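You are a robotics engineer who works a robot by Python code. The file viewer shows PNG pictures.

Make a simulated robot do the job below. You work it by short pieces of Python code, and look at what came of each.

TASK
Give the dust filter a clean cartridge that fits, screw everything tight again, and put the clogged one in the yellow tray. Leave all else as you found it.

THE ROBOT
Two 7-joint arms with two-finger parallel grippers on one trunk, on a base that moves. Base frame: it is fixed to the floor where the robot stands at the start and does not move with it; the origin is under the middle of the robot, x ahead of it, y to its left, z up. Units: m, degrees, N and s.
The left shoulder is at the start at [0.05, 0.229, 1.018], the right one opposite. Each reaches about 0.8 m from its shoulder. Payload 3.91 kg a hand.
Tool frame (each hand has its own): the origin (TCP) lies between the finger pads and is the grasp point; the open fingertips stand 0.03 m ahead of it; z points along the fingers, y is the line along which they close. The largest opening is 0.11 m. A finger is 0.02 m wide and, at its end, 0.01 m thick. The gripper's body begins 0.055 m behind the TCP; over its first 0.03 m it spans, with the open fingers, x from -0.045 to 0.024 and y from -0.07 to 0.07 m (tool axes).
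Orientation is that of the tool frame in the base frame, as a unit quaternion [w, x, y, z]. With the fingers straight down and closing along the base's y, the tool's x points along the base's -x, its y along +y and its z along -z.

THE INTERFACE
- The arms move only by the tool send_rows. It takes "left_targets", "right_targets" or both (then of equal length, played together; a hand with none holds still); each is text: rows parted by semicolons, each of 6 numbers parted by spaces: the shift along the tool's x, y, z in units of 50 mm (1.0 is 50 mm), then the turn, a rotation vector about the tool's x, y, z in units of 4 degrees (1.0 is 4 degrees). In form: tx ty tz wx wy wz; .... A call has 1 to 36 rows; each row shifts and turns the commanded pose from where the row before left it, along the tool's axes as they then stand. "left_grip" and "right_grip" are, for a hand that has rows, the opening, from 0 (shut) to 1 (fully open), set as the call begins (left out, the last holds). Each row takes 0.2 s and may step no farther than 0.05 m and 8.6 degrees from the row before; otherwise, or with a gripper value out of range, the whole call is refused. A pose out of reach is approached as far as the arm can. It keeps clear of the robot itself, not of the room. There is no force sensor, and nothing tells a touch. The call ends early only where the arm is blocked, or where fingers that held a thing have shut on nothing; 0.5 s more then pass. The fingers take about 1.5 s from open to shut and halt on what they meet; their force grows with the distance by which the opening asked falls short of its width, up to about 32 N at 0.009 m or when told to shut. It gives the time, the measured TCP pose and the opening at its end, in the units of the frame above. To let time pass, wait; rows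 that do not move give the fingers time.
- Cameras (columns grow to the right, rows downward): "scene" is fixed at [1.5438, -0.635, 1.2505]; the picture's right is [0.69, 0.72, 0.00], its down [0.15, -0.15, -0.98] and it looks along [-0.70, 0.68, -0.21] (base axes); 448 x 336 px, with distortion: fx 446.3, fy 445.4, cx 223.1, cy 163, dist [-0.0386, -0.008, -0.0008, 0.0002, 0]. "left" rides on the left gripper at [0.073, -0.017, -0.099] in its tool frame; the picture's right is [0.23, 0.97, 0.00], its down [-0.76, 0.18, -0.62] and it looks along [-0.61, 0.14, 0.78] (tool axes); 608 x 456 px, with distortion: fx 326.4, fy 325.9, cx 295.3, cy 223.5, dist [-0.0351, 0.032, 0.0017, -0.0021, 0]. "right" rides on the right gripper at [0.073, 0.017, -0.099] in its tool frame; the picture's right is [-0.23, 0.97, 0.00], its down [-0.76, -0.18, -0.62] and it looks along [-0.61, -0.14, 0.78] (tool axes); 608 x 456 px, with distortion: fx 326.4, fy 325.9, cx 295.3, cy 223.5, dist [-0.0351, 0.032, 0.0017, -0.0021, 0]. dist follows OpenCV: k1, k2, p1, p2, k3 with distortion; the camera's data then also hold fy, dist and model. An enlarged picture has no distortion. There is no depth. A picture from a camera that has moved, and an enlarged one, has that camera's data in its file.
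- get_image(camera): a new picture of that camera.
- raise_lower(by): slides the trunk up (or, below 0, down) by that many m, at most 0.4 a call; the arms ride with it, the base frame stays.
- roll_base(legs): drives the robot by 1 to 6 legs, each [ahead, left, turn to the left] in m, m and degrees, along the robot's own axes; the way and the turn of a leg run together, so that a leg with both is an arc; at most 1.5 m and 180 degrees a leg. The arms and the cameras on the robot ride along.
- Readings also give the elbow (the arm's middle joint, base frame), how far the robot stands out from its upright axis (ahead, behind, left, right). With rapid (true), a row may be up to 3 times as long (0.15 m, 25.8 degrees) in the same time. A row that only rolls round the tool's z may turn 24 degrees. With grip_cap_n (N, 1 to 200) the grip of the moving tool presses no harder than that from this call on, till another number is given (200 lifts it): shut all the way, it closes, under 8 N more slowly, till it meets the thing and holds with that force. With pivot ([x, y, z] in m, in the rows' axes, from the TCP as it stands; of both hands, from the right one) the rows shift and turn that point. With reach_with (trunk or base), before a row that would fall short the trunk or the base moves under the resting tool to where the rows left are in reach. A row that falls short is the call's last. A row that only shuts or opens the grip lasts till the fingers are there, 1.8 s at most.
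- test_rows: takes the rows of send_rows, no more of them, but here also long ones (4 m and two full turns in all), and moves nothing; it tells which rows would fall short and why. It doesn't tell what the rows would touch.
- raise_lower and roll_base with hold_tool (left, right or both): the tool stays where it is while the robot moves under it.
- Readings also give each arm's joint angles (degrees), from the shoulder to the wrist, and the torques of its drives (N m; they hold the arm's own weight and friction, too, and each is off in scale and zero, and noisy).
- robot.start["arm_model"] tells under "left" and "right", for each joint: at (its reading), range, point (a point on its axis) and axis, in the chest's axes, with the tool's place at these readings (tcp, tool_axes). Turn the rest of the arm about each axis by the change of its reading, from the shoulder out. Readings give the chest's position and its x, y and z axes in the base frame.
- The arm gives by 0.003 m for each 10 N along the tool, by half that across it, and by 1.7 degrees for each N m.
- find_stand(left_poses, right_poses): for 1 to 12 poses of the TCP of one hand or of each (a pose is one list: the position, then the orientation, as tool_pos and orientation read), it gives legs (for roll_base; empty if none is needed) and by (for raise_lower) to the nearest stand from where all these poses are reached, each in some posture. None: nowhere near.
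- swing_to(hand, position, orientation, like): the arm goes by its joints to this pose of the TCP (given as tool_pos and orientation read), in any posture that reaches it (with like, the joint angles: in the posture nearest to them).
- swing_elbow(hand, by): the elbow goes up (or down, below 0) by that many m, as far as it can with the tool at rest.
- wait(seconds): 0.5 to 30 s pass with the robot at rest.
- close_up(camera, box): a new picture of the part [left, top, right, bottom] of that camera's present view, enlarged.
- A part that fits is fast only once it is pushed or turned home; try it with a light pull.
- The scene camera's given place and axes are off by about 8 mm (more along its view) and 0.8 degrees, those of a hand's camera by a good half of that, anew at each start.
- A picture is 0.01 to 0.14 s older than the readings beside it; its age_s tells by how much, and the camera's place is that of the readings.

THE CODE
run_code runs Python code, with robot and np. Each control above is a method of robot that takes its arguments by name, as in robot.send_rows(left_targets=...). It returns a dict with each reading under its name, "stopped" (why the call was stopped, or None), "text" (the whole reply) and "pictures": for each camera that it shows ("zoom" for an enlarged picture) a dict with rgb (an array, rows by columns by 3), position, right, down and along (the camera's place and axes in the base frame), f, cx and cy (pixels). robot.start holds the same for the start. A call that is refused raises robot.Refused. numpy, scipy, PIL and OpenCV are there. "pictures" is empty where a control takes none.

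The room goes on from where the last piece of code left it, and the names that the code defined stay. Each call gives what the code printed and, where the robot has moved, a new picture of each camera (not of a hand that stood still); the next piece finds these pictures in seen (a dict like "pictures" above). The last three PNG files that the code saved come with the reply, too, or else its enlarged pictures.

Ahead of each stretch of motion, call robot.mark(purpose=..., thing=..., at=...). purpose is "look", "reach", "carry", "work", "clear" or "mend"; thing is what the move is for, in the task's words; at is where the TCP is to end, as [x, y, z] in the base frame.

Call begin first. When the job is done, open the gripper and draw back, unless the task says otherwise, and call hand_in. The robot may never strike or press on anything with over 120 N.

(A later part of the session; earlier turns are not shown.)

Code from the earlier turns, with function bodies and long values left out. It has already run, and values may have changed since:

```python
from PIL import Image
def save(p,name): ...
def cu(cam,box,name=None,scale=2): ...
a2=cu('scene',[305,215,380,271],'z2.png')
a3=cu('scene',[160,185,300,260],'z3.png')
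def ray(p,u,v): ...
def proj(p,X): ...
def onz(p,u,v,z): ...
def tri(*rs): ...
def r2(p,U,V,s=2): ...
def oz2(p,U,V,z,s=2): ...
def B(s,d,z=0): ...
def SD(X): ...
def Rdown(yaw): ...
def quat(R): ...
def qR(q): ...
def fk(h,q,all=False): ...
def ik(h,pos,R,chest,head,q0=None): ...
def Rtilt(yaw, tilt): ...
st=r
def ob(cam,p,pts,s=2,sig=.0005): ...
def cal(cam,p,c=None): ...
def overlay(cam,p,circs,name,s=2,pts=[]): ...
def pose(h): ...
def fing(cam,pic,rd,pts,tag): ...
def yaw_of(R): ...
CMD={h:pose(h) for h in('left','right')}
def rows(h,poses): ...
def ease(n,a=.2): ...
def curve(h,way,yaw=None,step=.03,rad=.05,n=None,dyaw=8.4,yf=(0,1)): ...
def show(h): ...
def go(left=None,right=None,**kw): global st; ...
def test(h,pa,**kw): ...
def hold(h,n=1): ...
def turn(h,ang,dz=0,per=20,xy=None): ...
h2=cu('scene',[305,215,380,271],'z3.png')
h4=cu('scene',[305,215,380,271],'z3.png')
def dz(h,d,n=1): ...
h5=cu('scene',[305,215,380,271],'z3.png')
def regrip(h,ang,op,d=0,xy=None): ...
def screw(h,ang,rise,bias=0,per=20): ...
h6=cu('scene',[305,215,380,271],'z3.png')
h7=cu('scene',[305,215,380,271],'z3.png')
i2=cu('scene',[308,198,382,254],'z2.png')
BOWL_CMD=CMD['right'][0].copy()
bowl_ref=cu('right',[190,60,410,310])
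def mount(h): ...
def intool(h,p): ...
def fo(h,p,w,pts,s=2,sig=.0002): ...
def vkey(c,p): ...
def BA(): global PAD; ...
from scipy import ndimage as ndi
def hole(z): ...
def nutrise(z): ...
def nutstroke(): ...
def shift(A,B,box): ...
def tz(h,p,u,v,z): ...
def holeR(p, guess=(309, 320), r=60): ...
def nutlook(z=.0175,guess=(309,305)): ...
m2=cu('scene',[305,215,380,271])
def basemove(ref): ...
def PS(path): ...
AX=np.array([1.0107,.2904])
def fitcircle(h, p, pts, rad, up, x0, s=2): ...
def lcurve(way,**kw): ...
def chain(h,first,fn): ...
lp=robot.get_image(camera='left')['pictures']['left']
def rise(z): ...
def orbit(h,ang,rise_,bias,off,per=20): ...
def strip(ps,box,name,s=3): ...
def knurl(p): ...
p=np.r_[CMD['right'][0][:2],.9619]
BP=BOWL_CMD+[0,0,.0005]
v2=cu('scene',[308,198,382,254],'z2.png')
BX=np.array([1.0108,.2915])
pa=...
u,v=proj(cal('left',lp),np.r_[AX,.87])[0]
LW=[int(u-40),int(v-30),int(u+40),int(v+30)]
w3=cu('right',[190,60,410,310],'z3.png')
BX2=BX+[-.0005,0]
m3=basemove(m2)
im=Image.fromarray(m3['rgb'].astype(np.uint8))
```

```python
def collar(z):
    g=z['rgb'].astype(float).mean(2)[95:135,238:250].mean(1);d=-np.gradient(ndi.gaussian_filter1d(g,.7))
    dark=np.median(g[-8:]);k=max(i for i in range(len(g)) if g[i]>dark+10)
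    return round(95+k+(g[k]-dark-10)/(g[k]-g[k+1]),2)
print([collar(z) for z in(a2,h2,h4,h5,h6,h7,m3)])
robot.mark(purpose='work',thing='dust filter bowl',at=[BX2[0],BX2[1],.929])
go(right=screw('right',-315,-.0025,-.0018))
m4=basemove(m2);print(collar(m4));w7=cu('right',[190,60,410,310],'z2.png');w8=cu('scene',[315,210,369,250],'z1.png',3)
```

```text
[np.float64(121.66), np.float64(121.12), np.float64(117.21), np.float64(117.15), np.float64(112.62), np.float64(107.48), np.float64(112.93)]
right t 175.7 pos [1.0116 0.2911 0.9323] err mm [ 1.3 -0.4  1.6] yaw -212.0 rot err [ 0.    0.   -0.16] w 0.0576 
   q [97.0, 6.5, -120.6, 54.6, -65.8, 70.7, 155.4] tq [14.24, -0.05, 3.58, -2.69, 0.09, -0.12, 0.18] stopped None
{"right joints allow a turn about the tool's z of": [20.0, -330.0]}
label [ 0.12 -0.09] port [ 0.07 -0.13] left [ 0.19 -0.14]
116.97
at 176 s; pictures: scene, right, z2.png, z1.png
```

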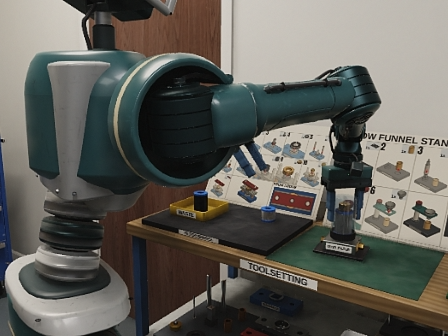

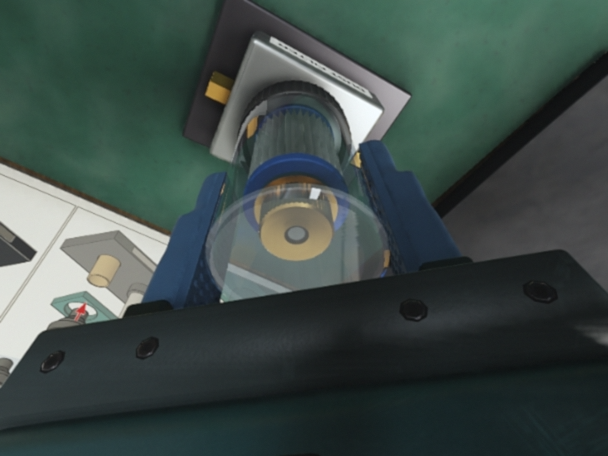

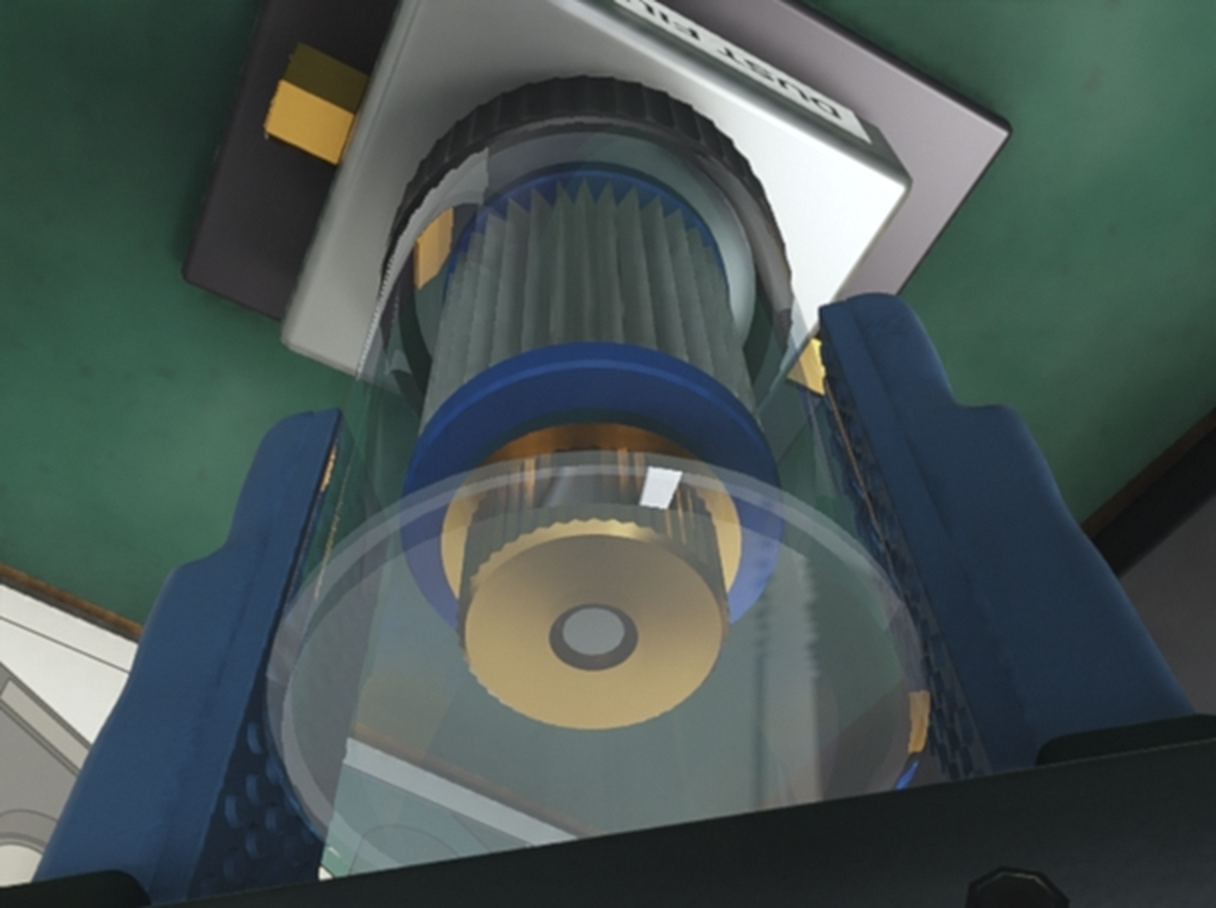

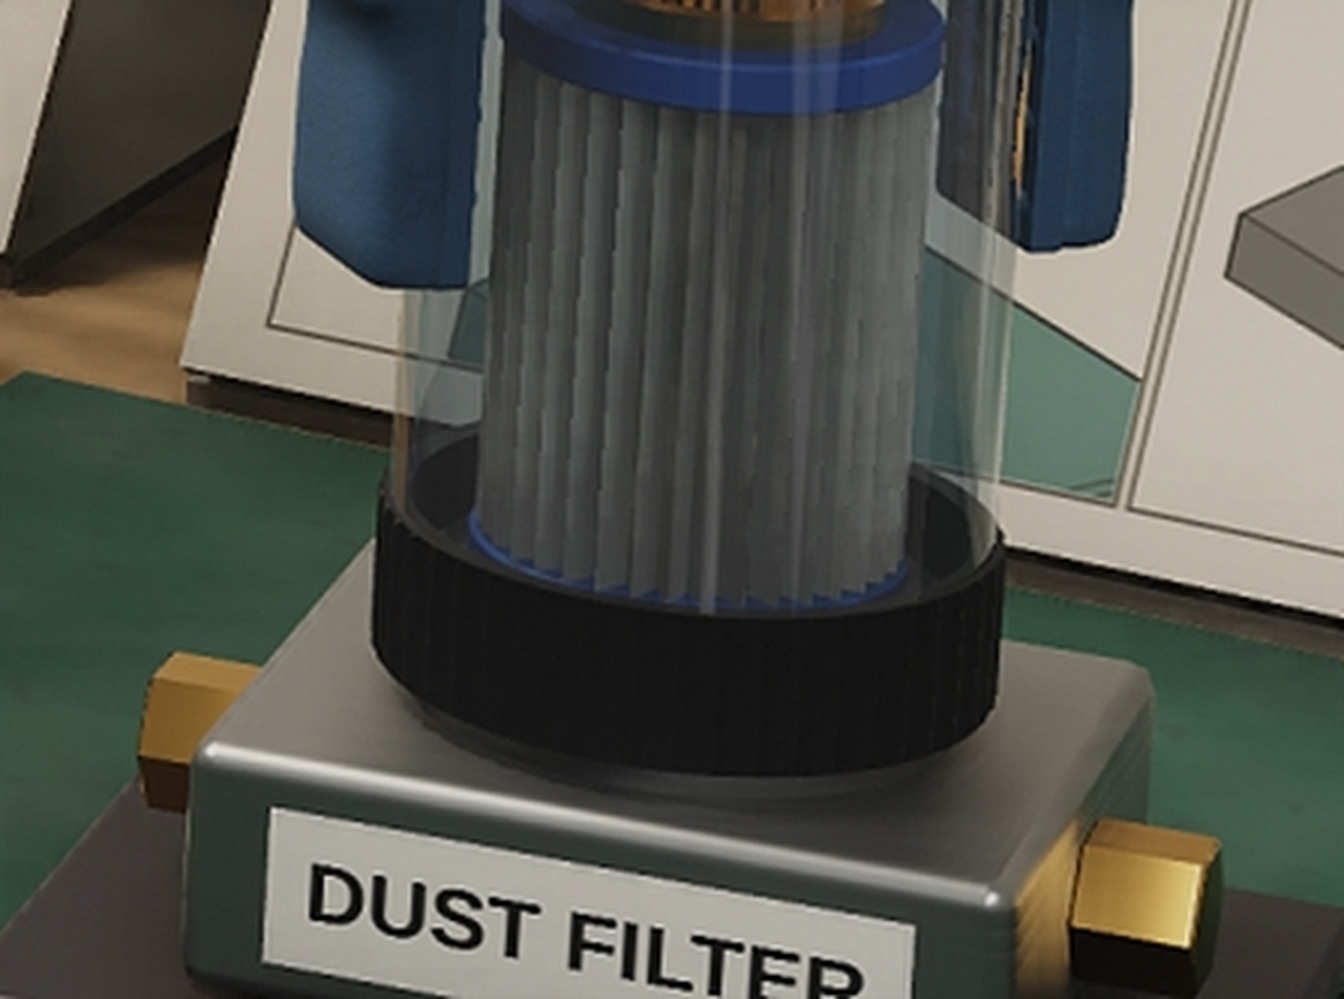

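```python
regrip('right',315,.68,.0022)
x1=cu('right',[190,60,410,310],'z2.png');print('in hand vs before',shift(w7,x1,(230,30,370,75)))
s=shift(w7,x1,(230,30,370,75))
if np.abs(s).max()<3:
    go(right=hold('right'),right_grip=0)
    go(right=screw('right',-315,-.002,-.001,per=22.5))
    m5=basemove(m2);print(collar(m5));x2=cu('scene',[315,210,369,250],'z1.png',3)
```

```text
right t 179.5 pos [1.0109 0.2904 0.9307] err mm [ 0.6 -1.1 -2.2] yaw 103.0 rot err [ 0.02 -0.16  0.24] w 0.0745 
   q [88.8, 9.5, -103.2, 54.7, -83.4, 78.4, -157.3] tq [16.39, 0.56, 5.54, -1.87, 0.22, 0.03, 0.18] stopped None
{"right joints allow a turn about the tool's z of": [330.0, -10.0]}
in hand vs before [6.71 5.21]
at 179 s; pictures: scene, right, z2.png
```

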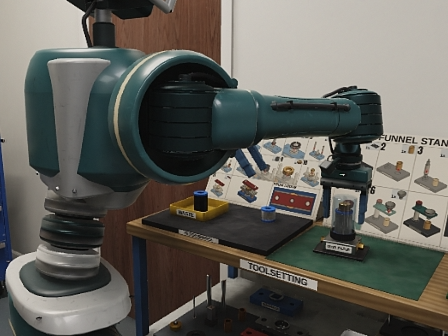

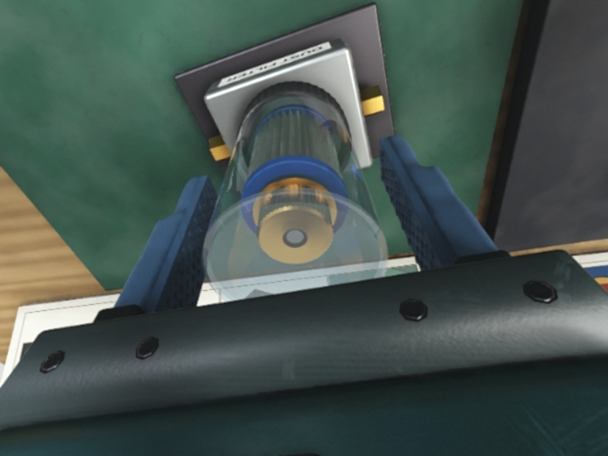

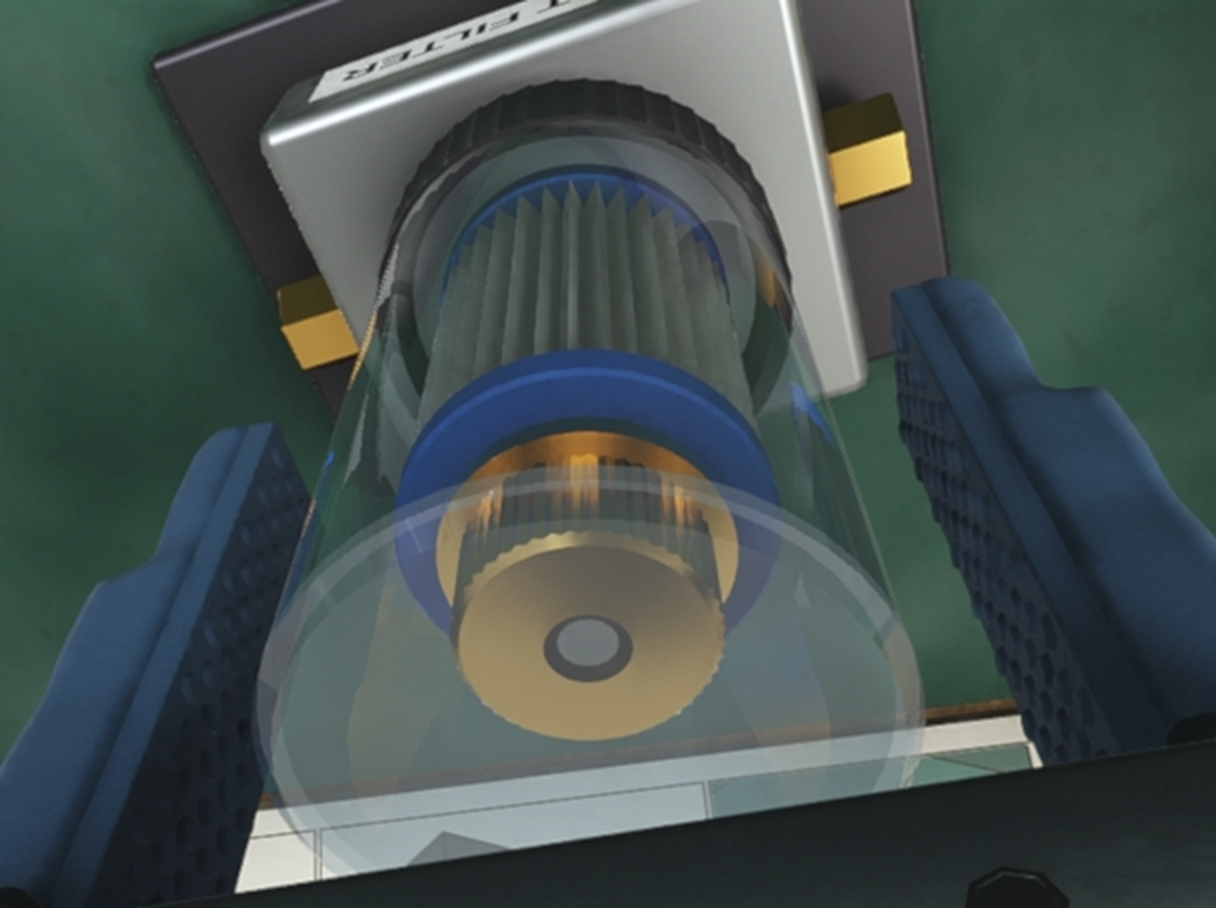

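```python
print(tz('right',w7,296.7,318.3,-.0118),tz('right',x1,293.7,323.7,-.0125))
BX3=BX2+[.0005,.0003]
go(right=[(np.r_[BX3,CMD['right'][0][2]],103)]*4,right_grip=0)
go(right=screw('right',-315,-.002,-.001,per=22.5))
m5=basemove(m2);print(collar(m5));x2=cu('scene',[315,210,369,250],'z1.png',3);x3=cu('right',[190,60,410,310],'z2.png')
```

```text
[  0.9582   0.2564 -11.8   ] [  0.3312  -0.4905 -12.5   ]
right t 181.0 pos [1.0116 0.2918 0.9316] err mm [ 0.8  0.  -1.3] yaw 103 rot err [ 0.02 -0.16  0.24] w 0.0573 
   q [88.8, 9.5, -103.1, 54.5, -83.4, 78.4, -157.5] tq [16.69, 0.67, 5.33, -2.24, 0.24, 0.1, 0.13] stopped None
{"right joints allow a turn about the tool's z of": [330.0, -10.0]}
right t 184.5 pos [1.0119 0.2907 0.9302] err mm [ 1.1 -1.1  0.3] yaw -212.0 rot err [ 0.25  0.05 -0.16] w 0.0573 
   q [96.9, 6.7, -120.5, 54.9, -66.3, 70.3, 155.8] tq [16.93, 2.47, 3.98, -3.88, -0.16, 0.31, 0.15] stopped None
{"right joints allow a turn about the tool's z of": [20.0, -330.0]}
label [ 0.13 -0.06] port [ 0.08 -0.18] left [ 0.2  -0.15]
121.29
at 184 s; pictures: scene, right, z1.png, z2.png
```

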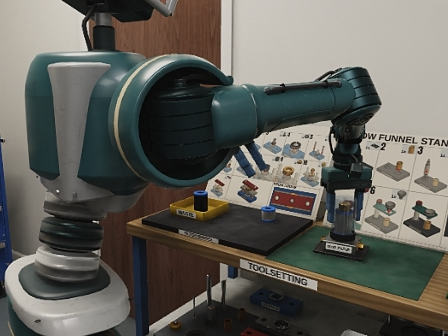

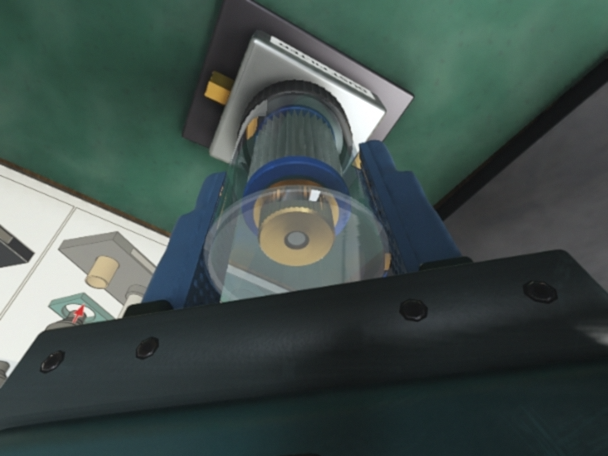

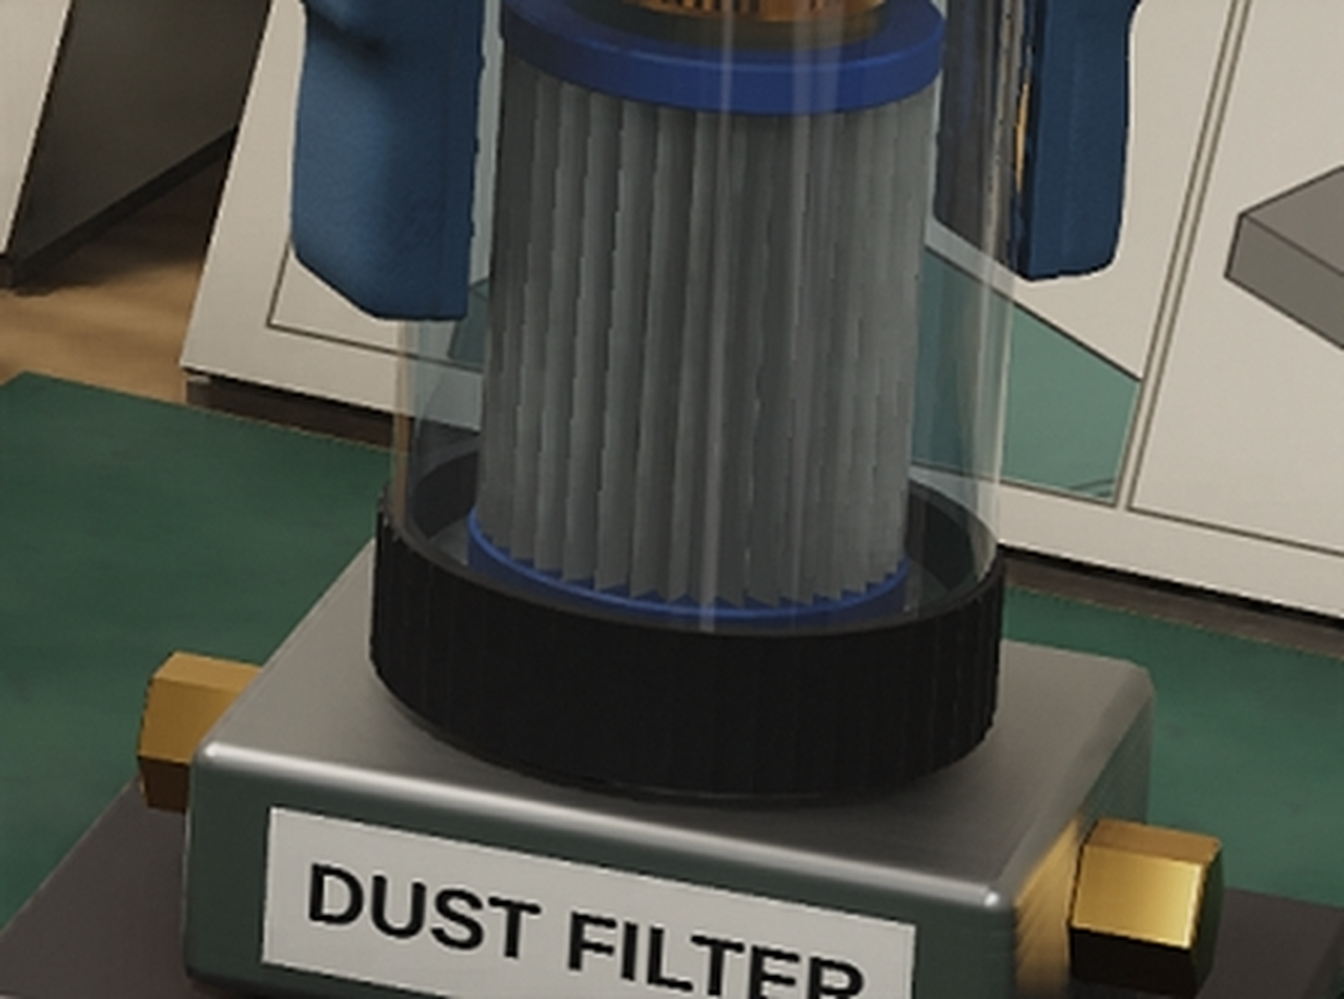

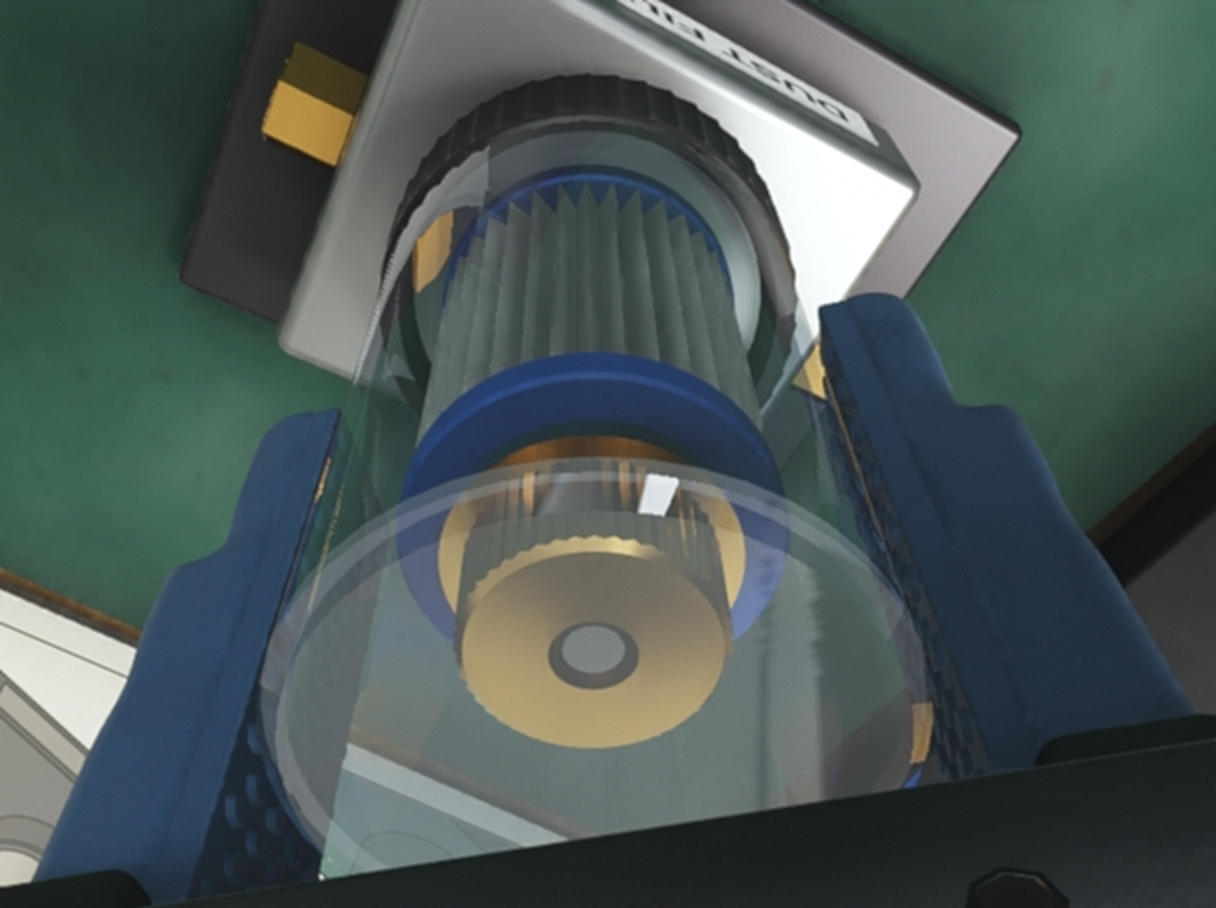

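```python
sb=shift(i2,v2,(165,222,262,240));print('neck shift',sb)
left_deg=(121.66+sb[1]-collar(m5))/4.25*315;print('deg left',left_deg)
regrip('right',315,.68,.001)
go(right=hold('right'),right_grip=0)
y0=cu('right',[220,60,380,180],'z1.png',1)
first=float(np.clip(left_deg-30,120,200))
go(right=screw('right',-first,-.002*first/360,-.004,per=20))
tot=first;m6=basemove(m2);print(tot,collar(m6))
for i in range(7):
    if st['right_joint torques'][6]>.30 or abs(shift(m2,m6,(115,150,280,230))[0])>.7:break
    go(right=turn('right',-14,-.00008,per=7));tot+=14
    m6=basemove(m2);print(tot,collar(m6))
y1=cu('right',[220,60,380,180],'z2.png',1);y2=cu('scene',[315,210,369,250],'z3.png',3)
```

```text
neck shift [-0.72  2.78]
deg left 233.4707691865804
right t 188.2 pos [1.012  0.2889 0.9292] err mm [ 1.2 -2.9 -1.7] yaw 103.0 rot err [0.23 0.11 0.07] w 0.0747 
   q [88.9, 9.8, -102.8, 54.9, -83.4, 78.6, -157.2] tq [16.42, 0.13, 5.33, -2.49, 0.13, 0.1, 0.15] stopped None
{"right joints allow a turn about the tool's z of": [330.0, -10.0]}
right t 189.3 pos [1.0121 0.289  0.929 ] err mm [ 1.3 -2.8 -1.9] yaw 103.0 rot err [0.23 0.11 0.07] w 0.0575 
   q [88.8, 9.7, -102.8, 54.8, -83.4, 78.6, -157.2] tq [17.04, 0.54, 5.37, -2.08, 0.18, 0.0, 0.15] stopped None
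{"right joints allow a turn about the tool's z of": [330.0, -10.0]}
right t 192.0 pos [1.0121 0.2905 0.9293] err mm [ 1.3 -1.3  3.5] yaw -97.0 rot err [-0.16  0.01  0.03] w 0.0575 
   q [92.2, 8.3, -111.4, 54.1, -75.3, 74.5, 41.6] tq [13.98, 1.3, 3.08, -2.74, -0.33, -0.34, 0.23] stopped None
{"right joints allow a turn about the tool's z of": [130.0, -210.0]}
label [ 0.12 -0.07] port [ 0.06 -0.15] left [ 0.21 -0.15]
200.0 124.03
right t 192.7 pos [1.012  0.2905 0.9293] err mm [ 1.2 -1.3  3.6] yaw -111.0 rot err [-0.09 -0.06  0.22] w 0.0575 
   q [92.4, 8.2, -112.0, 54.1, -74.8, 74.2, 55.5] tq [14.2, 0.53, 3.28, -2.93, -0.25, -0.3, 0.21] stopped None
{"right joints allow a turn about the tool's z of": [120.0, -220.0]}
label [ 0.12 -0.08] port [ 0.09 -0.14] left [ 0.22 -0.15]
214.0 124.34
right t 193.4 pos [1.012  0.2905 0.9292] err mm [ 1.2 -1.3  3.6] yaw -125.0 rot err [-0.05  0.1   0.13] w 0.0575 
   q [92.7, 8.1, -112.6, 54.2, -74.2, 73.8, 69.4] tq [14.01, 0.51, 2.89, -3.0, -0.3, -0.34, 0.22] stopped None
{"right joints allow a turn about the tool's z of": [100.0, -240.0]}
label [ 0.14 -0.07] port [ 0.07 -0.14] left [ 0.2  -0.17]
228.0 124.41
right t 194.1 pos [1.0119 0.2906 0.9291] err mm [ 1.1 -1.2  3.6] yaw -139.0 rot err [0.07 0.15 0.11] w 0.0575 
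   q [93.0, 8.0, -113.2, 54.2, -73.6, 73.5, 83.3] tq [14.17, 0.65, 3.01, -2.92, -0.33, -0.36, 0.21] stopped None
{"right joints allow a turn about the tool's z of": [90.0, -250.0]}
label [ 0.13 -0.08] port [ 0.07 -0.14] left [ 0.22 -0.16]
242.0 124.5
right t 194.8 pos [1.0119 0.2907 0.9291] err mm [ 1.1 -1.1  3.6] yaw -153.0 rot err [0.   0.   0.54] w 0.0575 
   q [94.8, 7.5, -116.4, 54.5, -70.2, 72.3, 96.4] tq [13.26, 0.83, 3.21, -3.91, -0.33, -0.26, 0.3] stopped None
{"right joints allow a turn about the tool's z of": [80.0, -270.0]}
label [ 0.12 -0.07] port [ 0.07 -0.16] left [ 0.2  -0.16]
256.0 124.57
right t 195.6 pos [1.0119 0.2907 0.929 ] err mm [ 1.1 -1.1  3.6] yaw -167.0 rot err [0.   0.   0.78] w 0.0575 
   q [95.2, 7.4, -117.2, 54.6, -69.5, 71.8, 110.1] tq [14.08, 0.75, 3.17, -3.54, -0.16, -0.35, 0.44] stopped None
{"right joints allow a turn about the tool's z of": [60.0, -280.0]}
label [ 0.12 -0.06] port [ 0.06 -0.14] left [ 0.18 -0.17]
270.0 124.82
at 196 s; pictures: scene, right, z1.png, z2.png, z3.png
```

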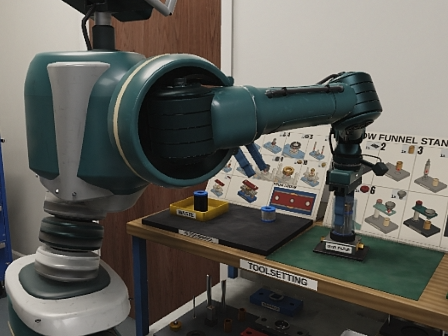

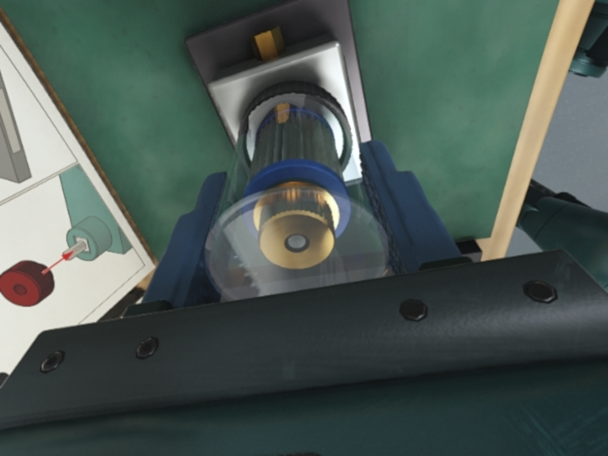

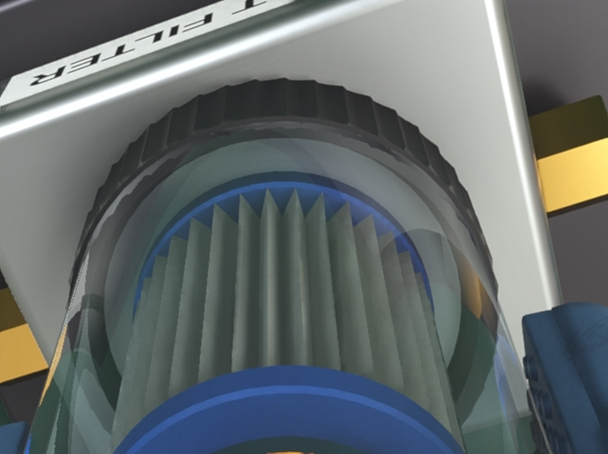

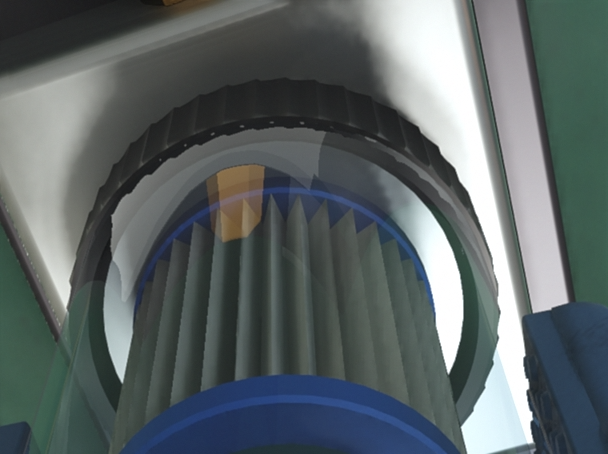

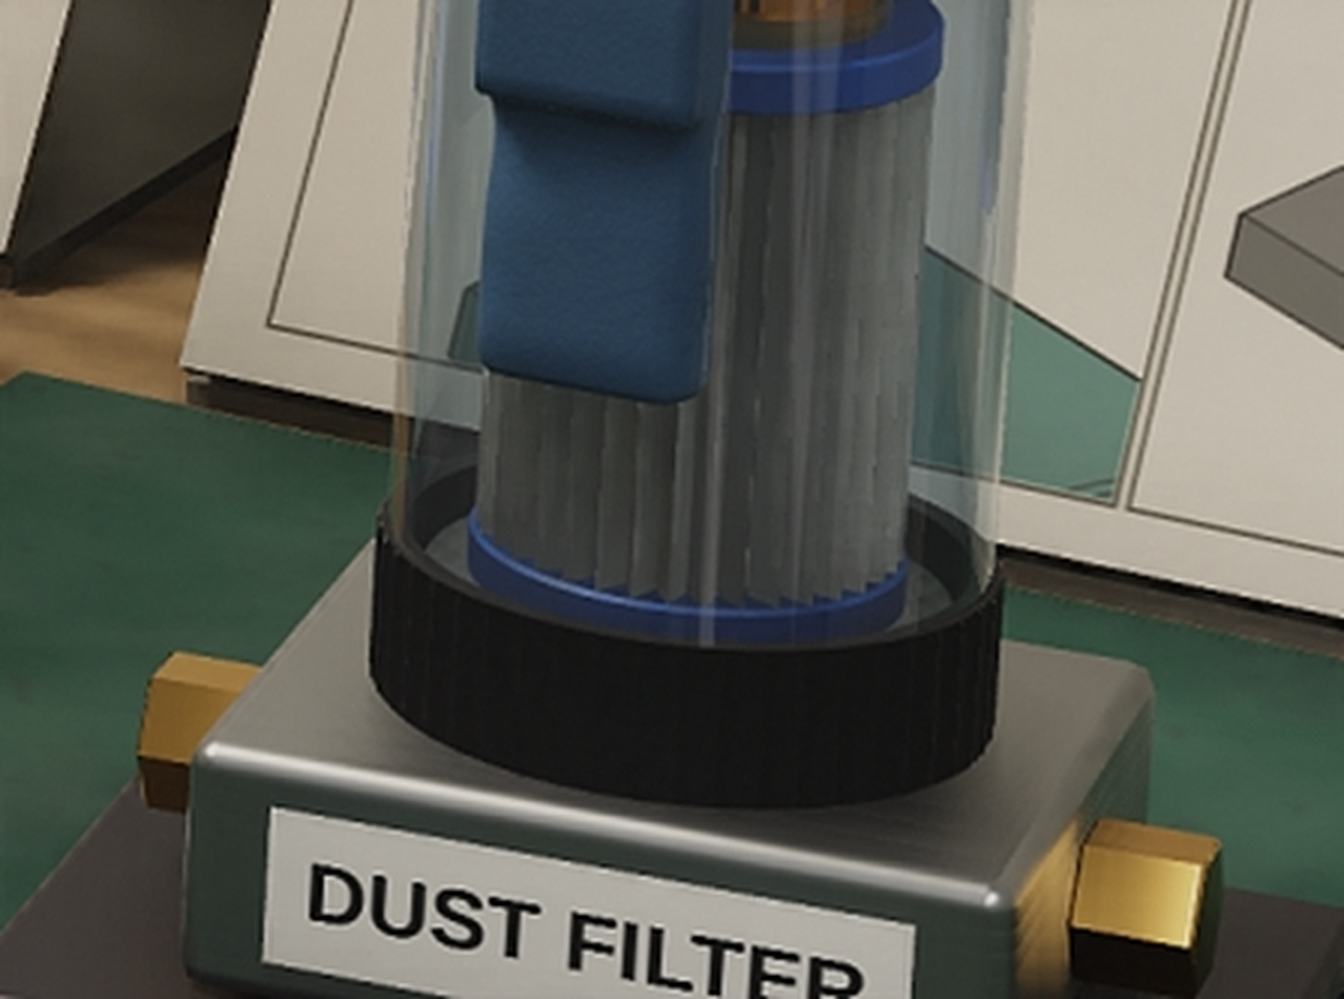

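```python
for a in(12,7,6,5):
    go(right=turn('right',-a,-.00003,per=4));tot+=a
    m6=basemove(m2);print(tot,collar(m6))
    if st['right_joint torques'][6]>.68 or abs(shift(m2,m6,(115,150,280,230))[0])>.7:break
y3=cu('right',[220,60,380,180]);strip([y0,y1,y3],(130,50,450,170),'z1.png')
```

```text
right t 196.6 pos [1.0124 0.2903 0.9285] err mm [ 1.6 -1.5  3.1] yaw -179.0 rot err [ 0.12 -0.46  1.75] w 0.0566 
   q [95.5, 6.9, -118.1, 54.5, -69.1, 71.6, 121.2] tq [14.36, 0.49, 4.13, -4.22, 0.61, -0.37, 1.12] stopped None
{"right joints allow a turn about the tool's z of": [50.0, -290.0]}
label [-0.41 -0.28] port [-0.12 -0.04] left [-0.13 -0.59]
282.0 124.65
at 197 s; pictures: scene, right, z1.png
```

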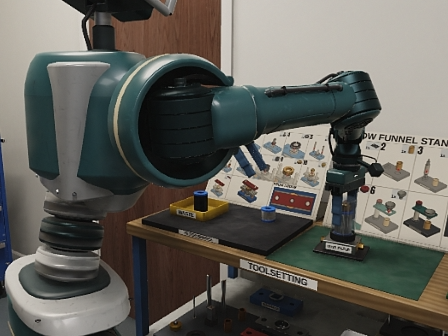

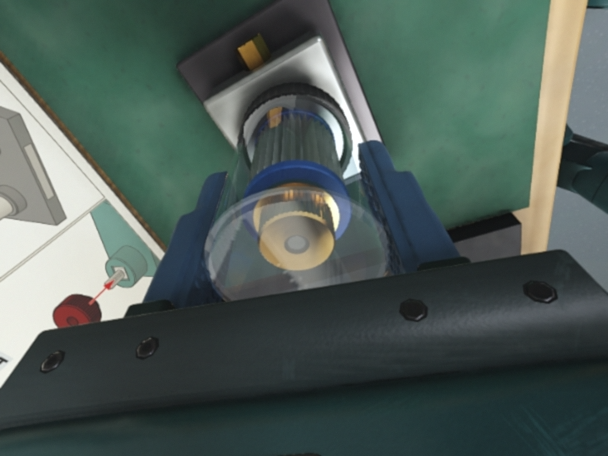

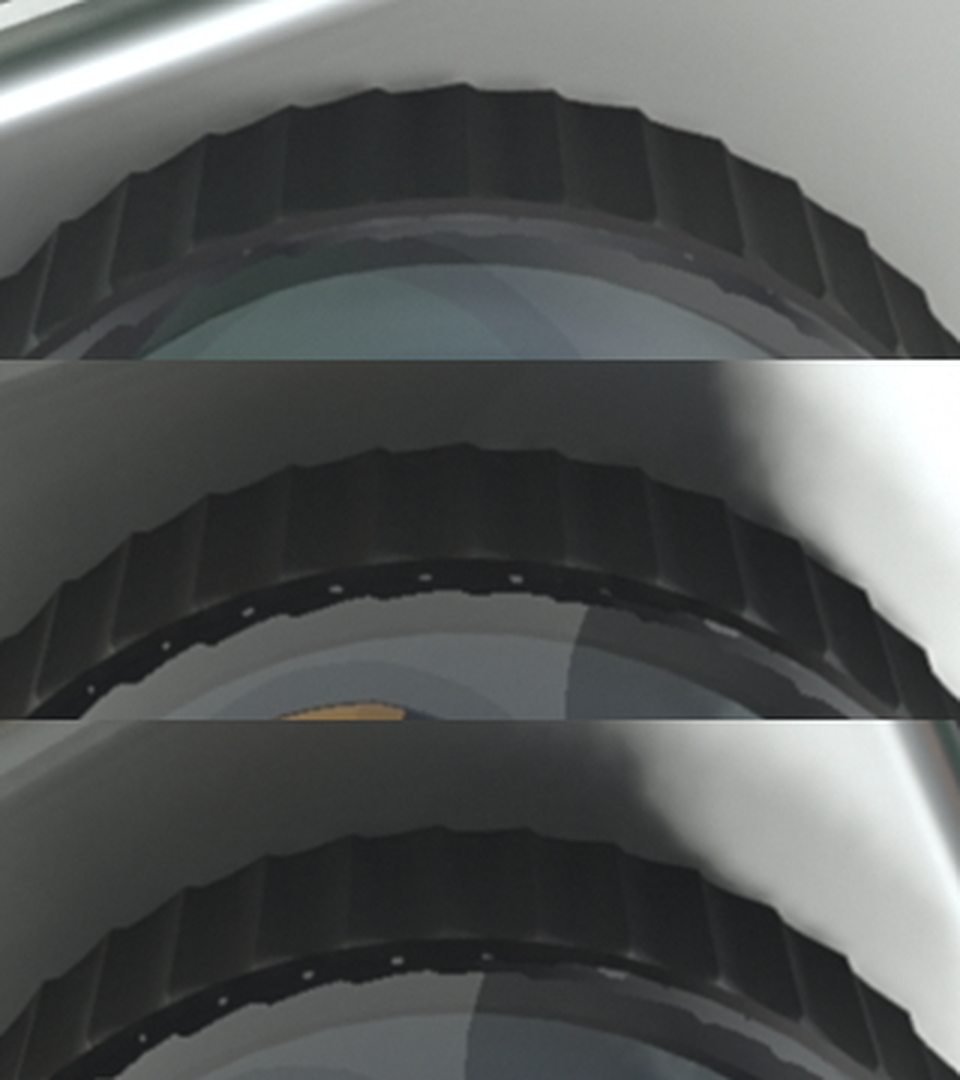

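```python
END=B(.64,.05,1.09)
robot.mark(purpose='clear',thing='dust filter bowl',at=END.tolist())
p=CMD['right'][0]+[0,0,.0038]
go(right=[(p,-177.6)]*4,right_grip=.85)
if st['right_width']>.075:
    go(right=curve('right',[[p[0],p[1],1.05],END],yaw=-150,rad=.035,step=.025,yf=(.3,1)),right_grip=1)
f1=cu('scene',[300,190,400,265],'z1.png',3);f2=cu('scene',[160,185,300,260],'z2.png');f3=cu('left',[200,60,400,230],'z3.png')
print('tray',shift(a3,f2,(25,110,150,170)),'short',shift(a3,f2,(318,108,380,170)));m7=basemove(m2);print(collar(m7))
```

```text
right t 197.4 pos [1.0118 0.2912 0.9305] err mm [ 1.  -0.6  1.3] yaw -177.6 rot err [ 0.12 -0.23  0.01] w 0.0936 
   q [95.7, 7.0, -118.1, 54.7, -69.0, 71.6, 121.7] tq [16.48, 0.67, 4.79, -3.04, 0.11, -0.06, 0.2] stopped None
{"right joints allow a turn about the tool's z of": [50.0, -290.0]}
right t 200.0 pos [1.085  0.1924 1.0894] err mm [ 1.1 -3.5 -0.6] yaw -150.0 rot err [ 0.39 -0.13  0.13] w 0.1095 
   q [117.2, 32.2, -112.3, 89.4, -67.5, 83.6, 102.6] tq [13.77, -0.82, 6.02, -3.88, 0.09, 0.0, 0.12] stopped None
{"right joints allow a turn about the tool's z of": [80.0, -270.0]}
tray [0.02 0.21] short [ 0.08 -0.02]
label [-0.39 -0.29] port [-0.07 -0.04] left [-0.12 -0.61]
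124.73
at 200 s; pictures: scene, right, z1.png, z2.png, z3.png
```

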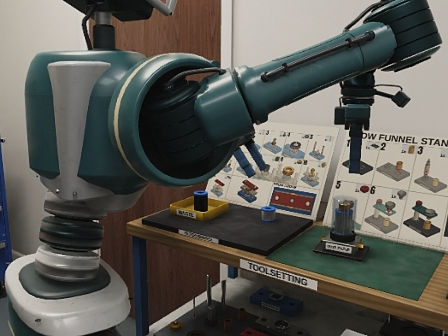

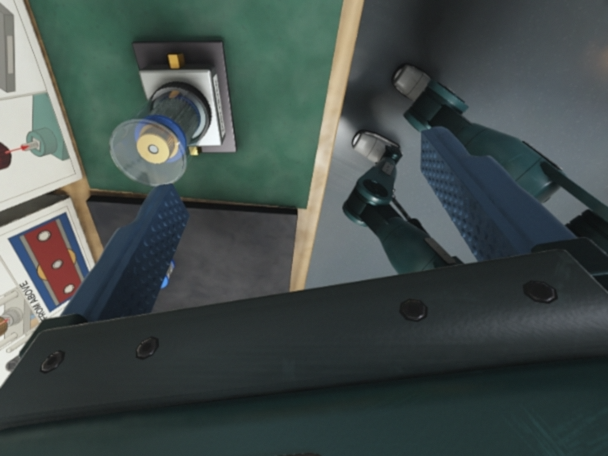

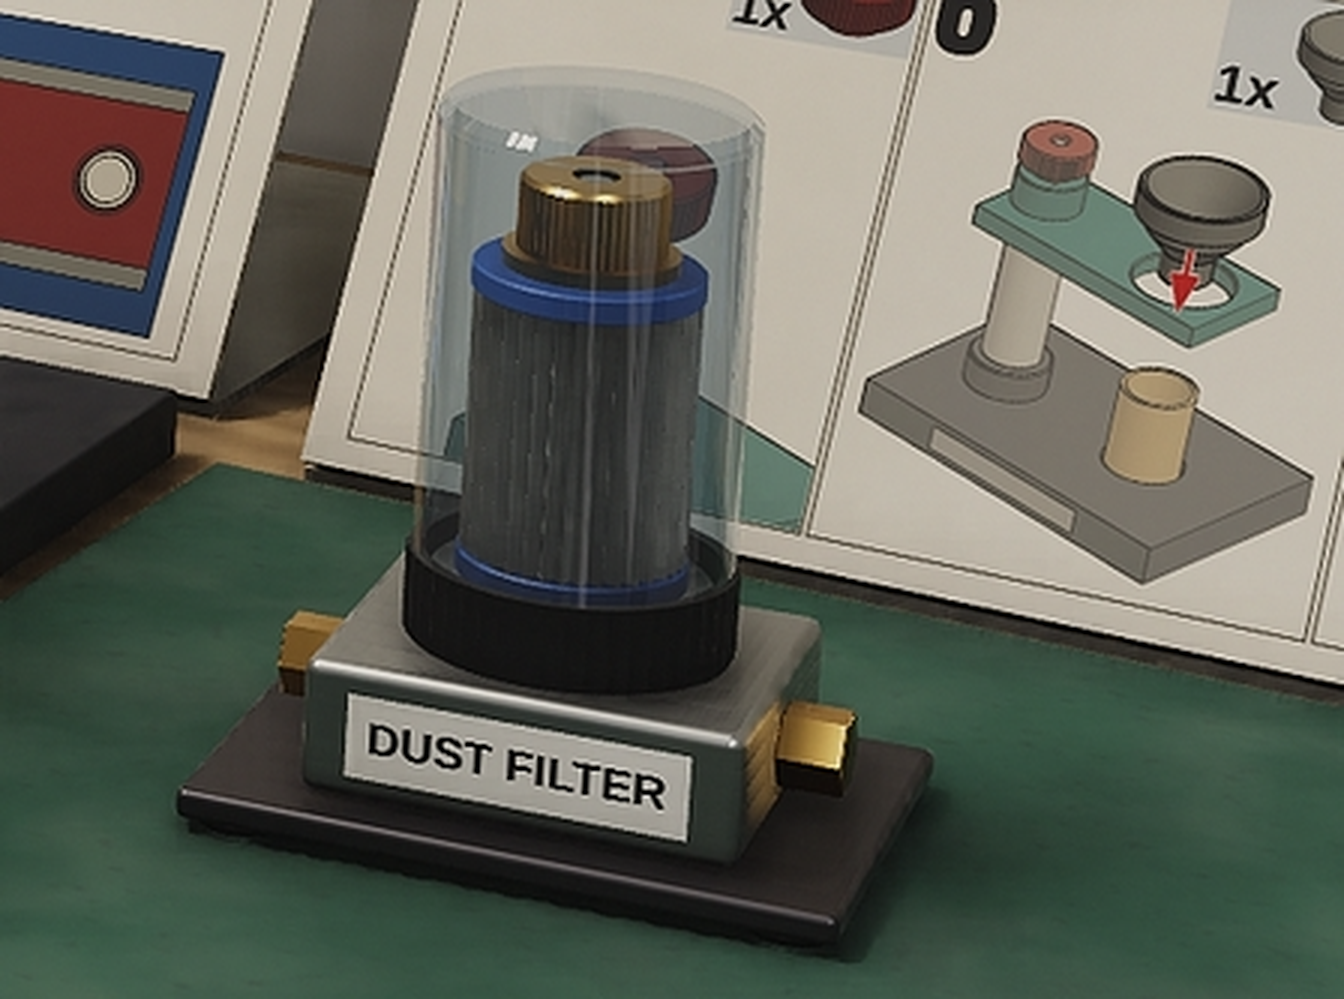

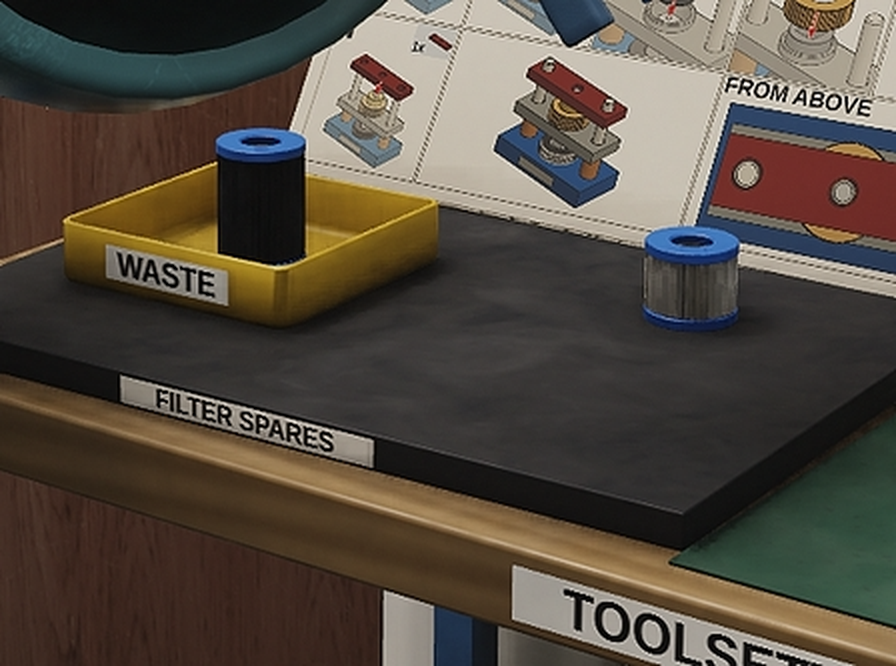

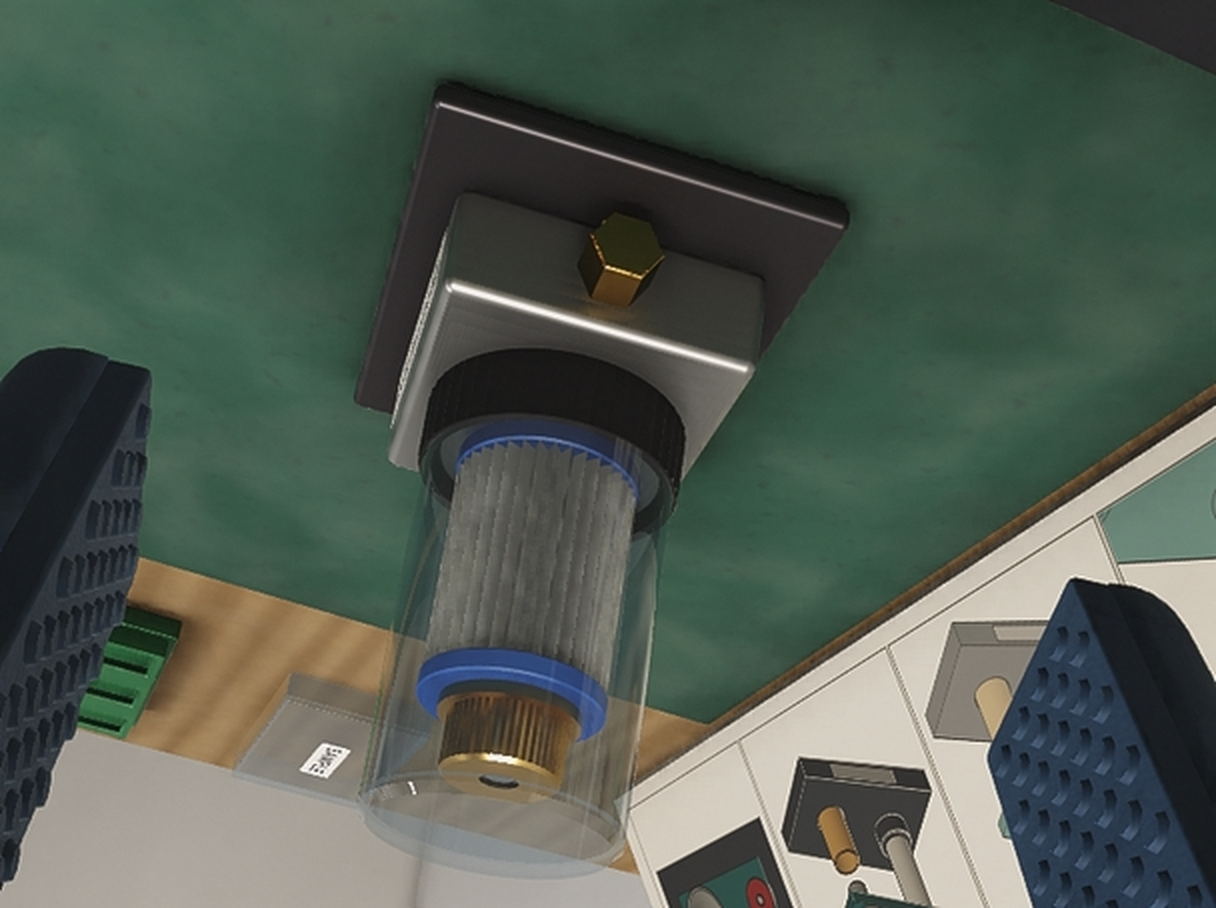

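Request:
hand_in()

```text
Handed in.
```

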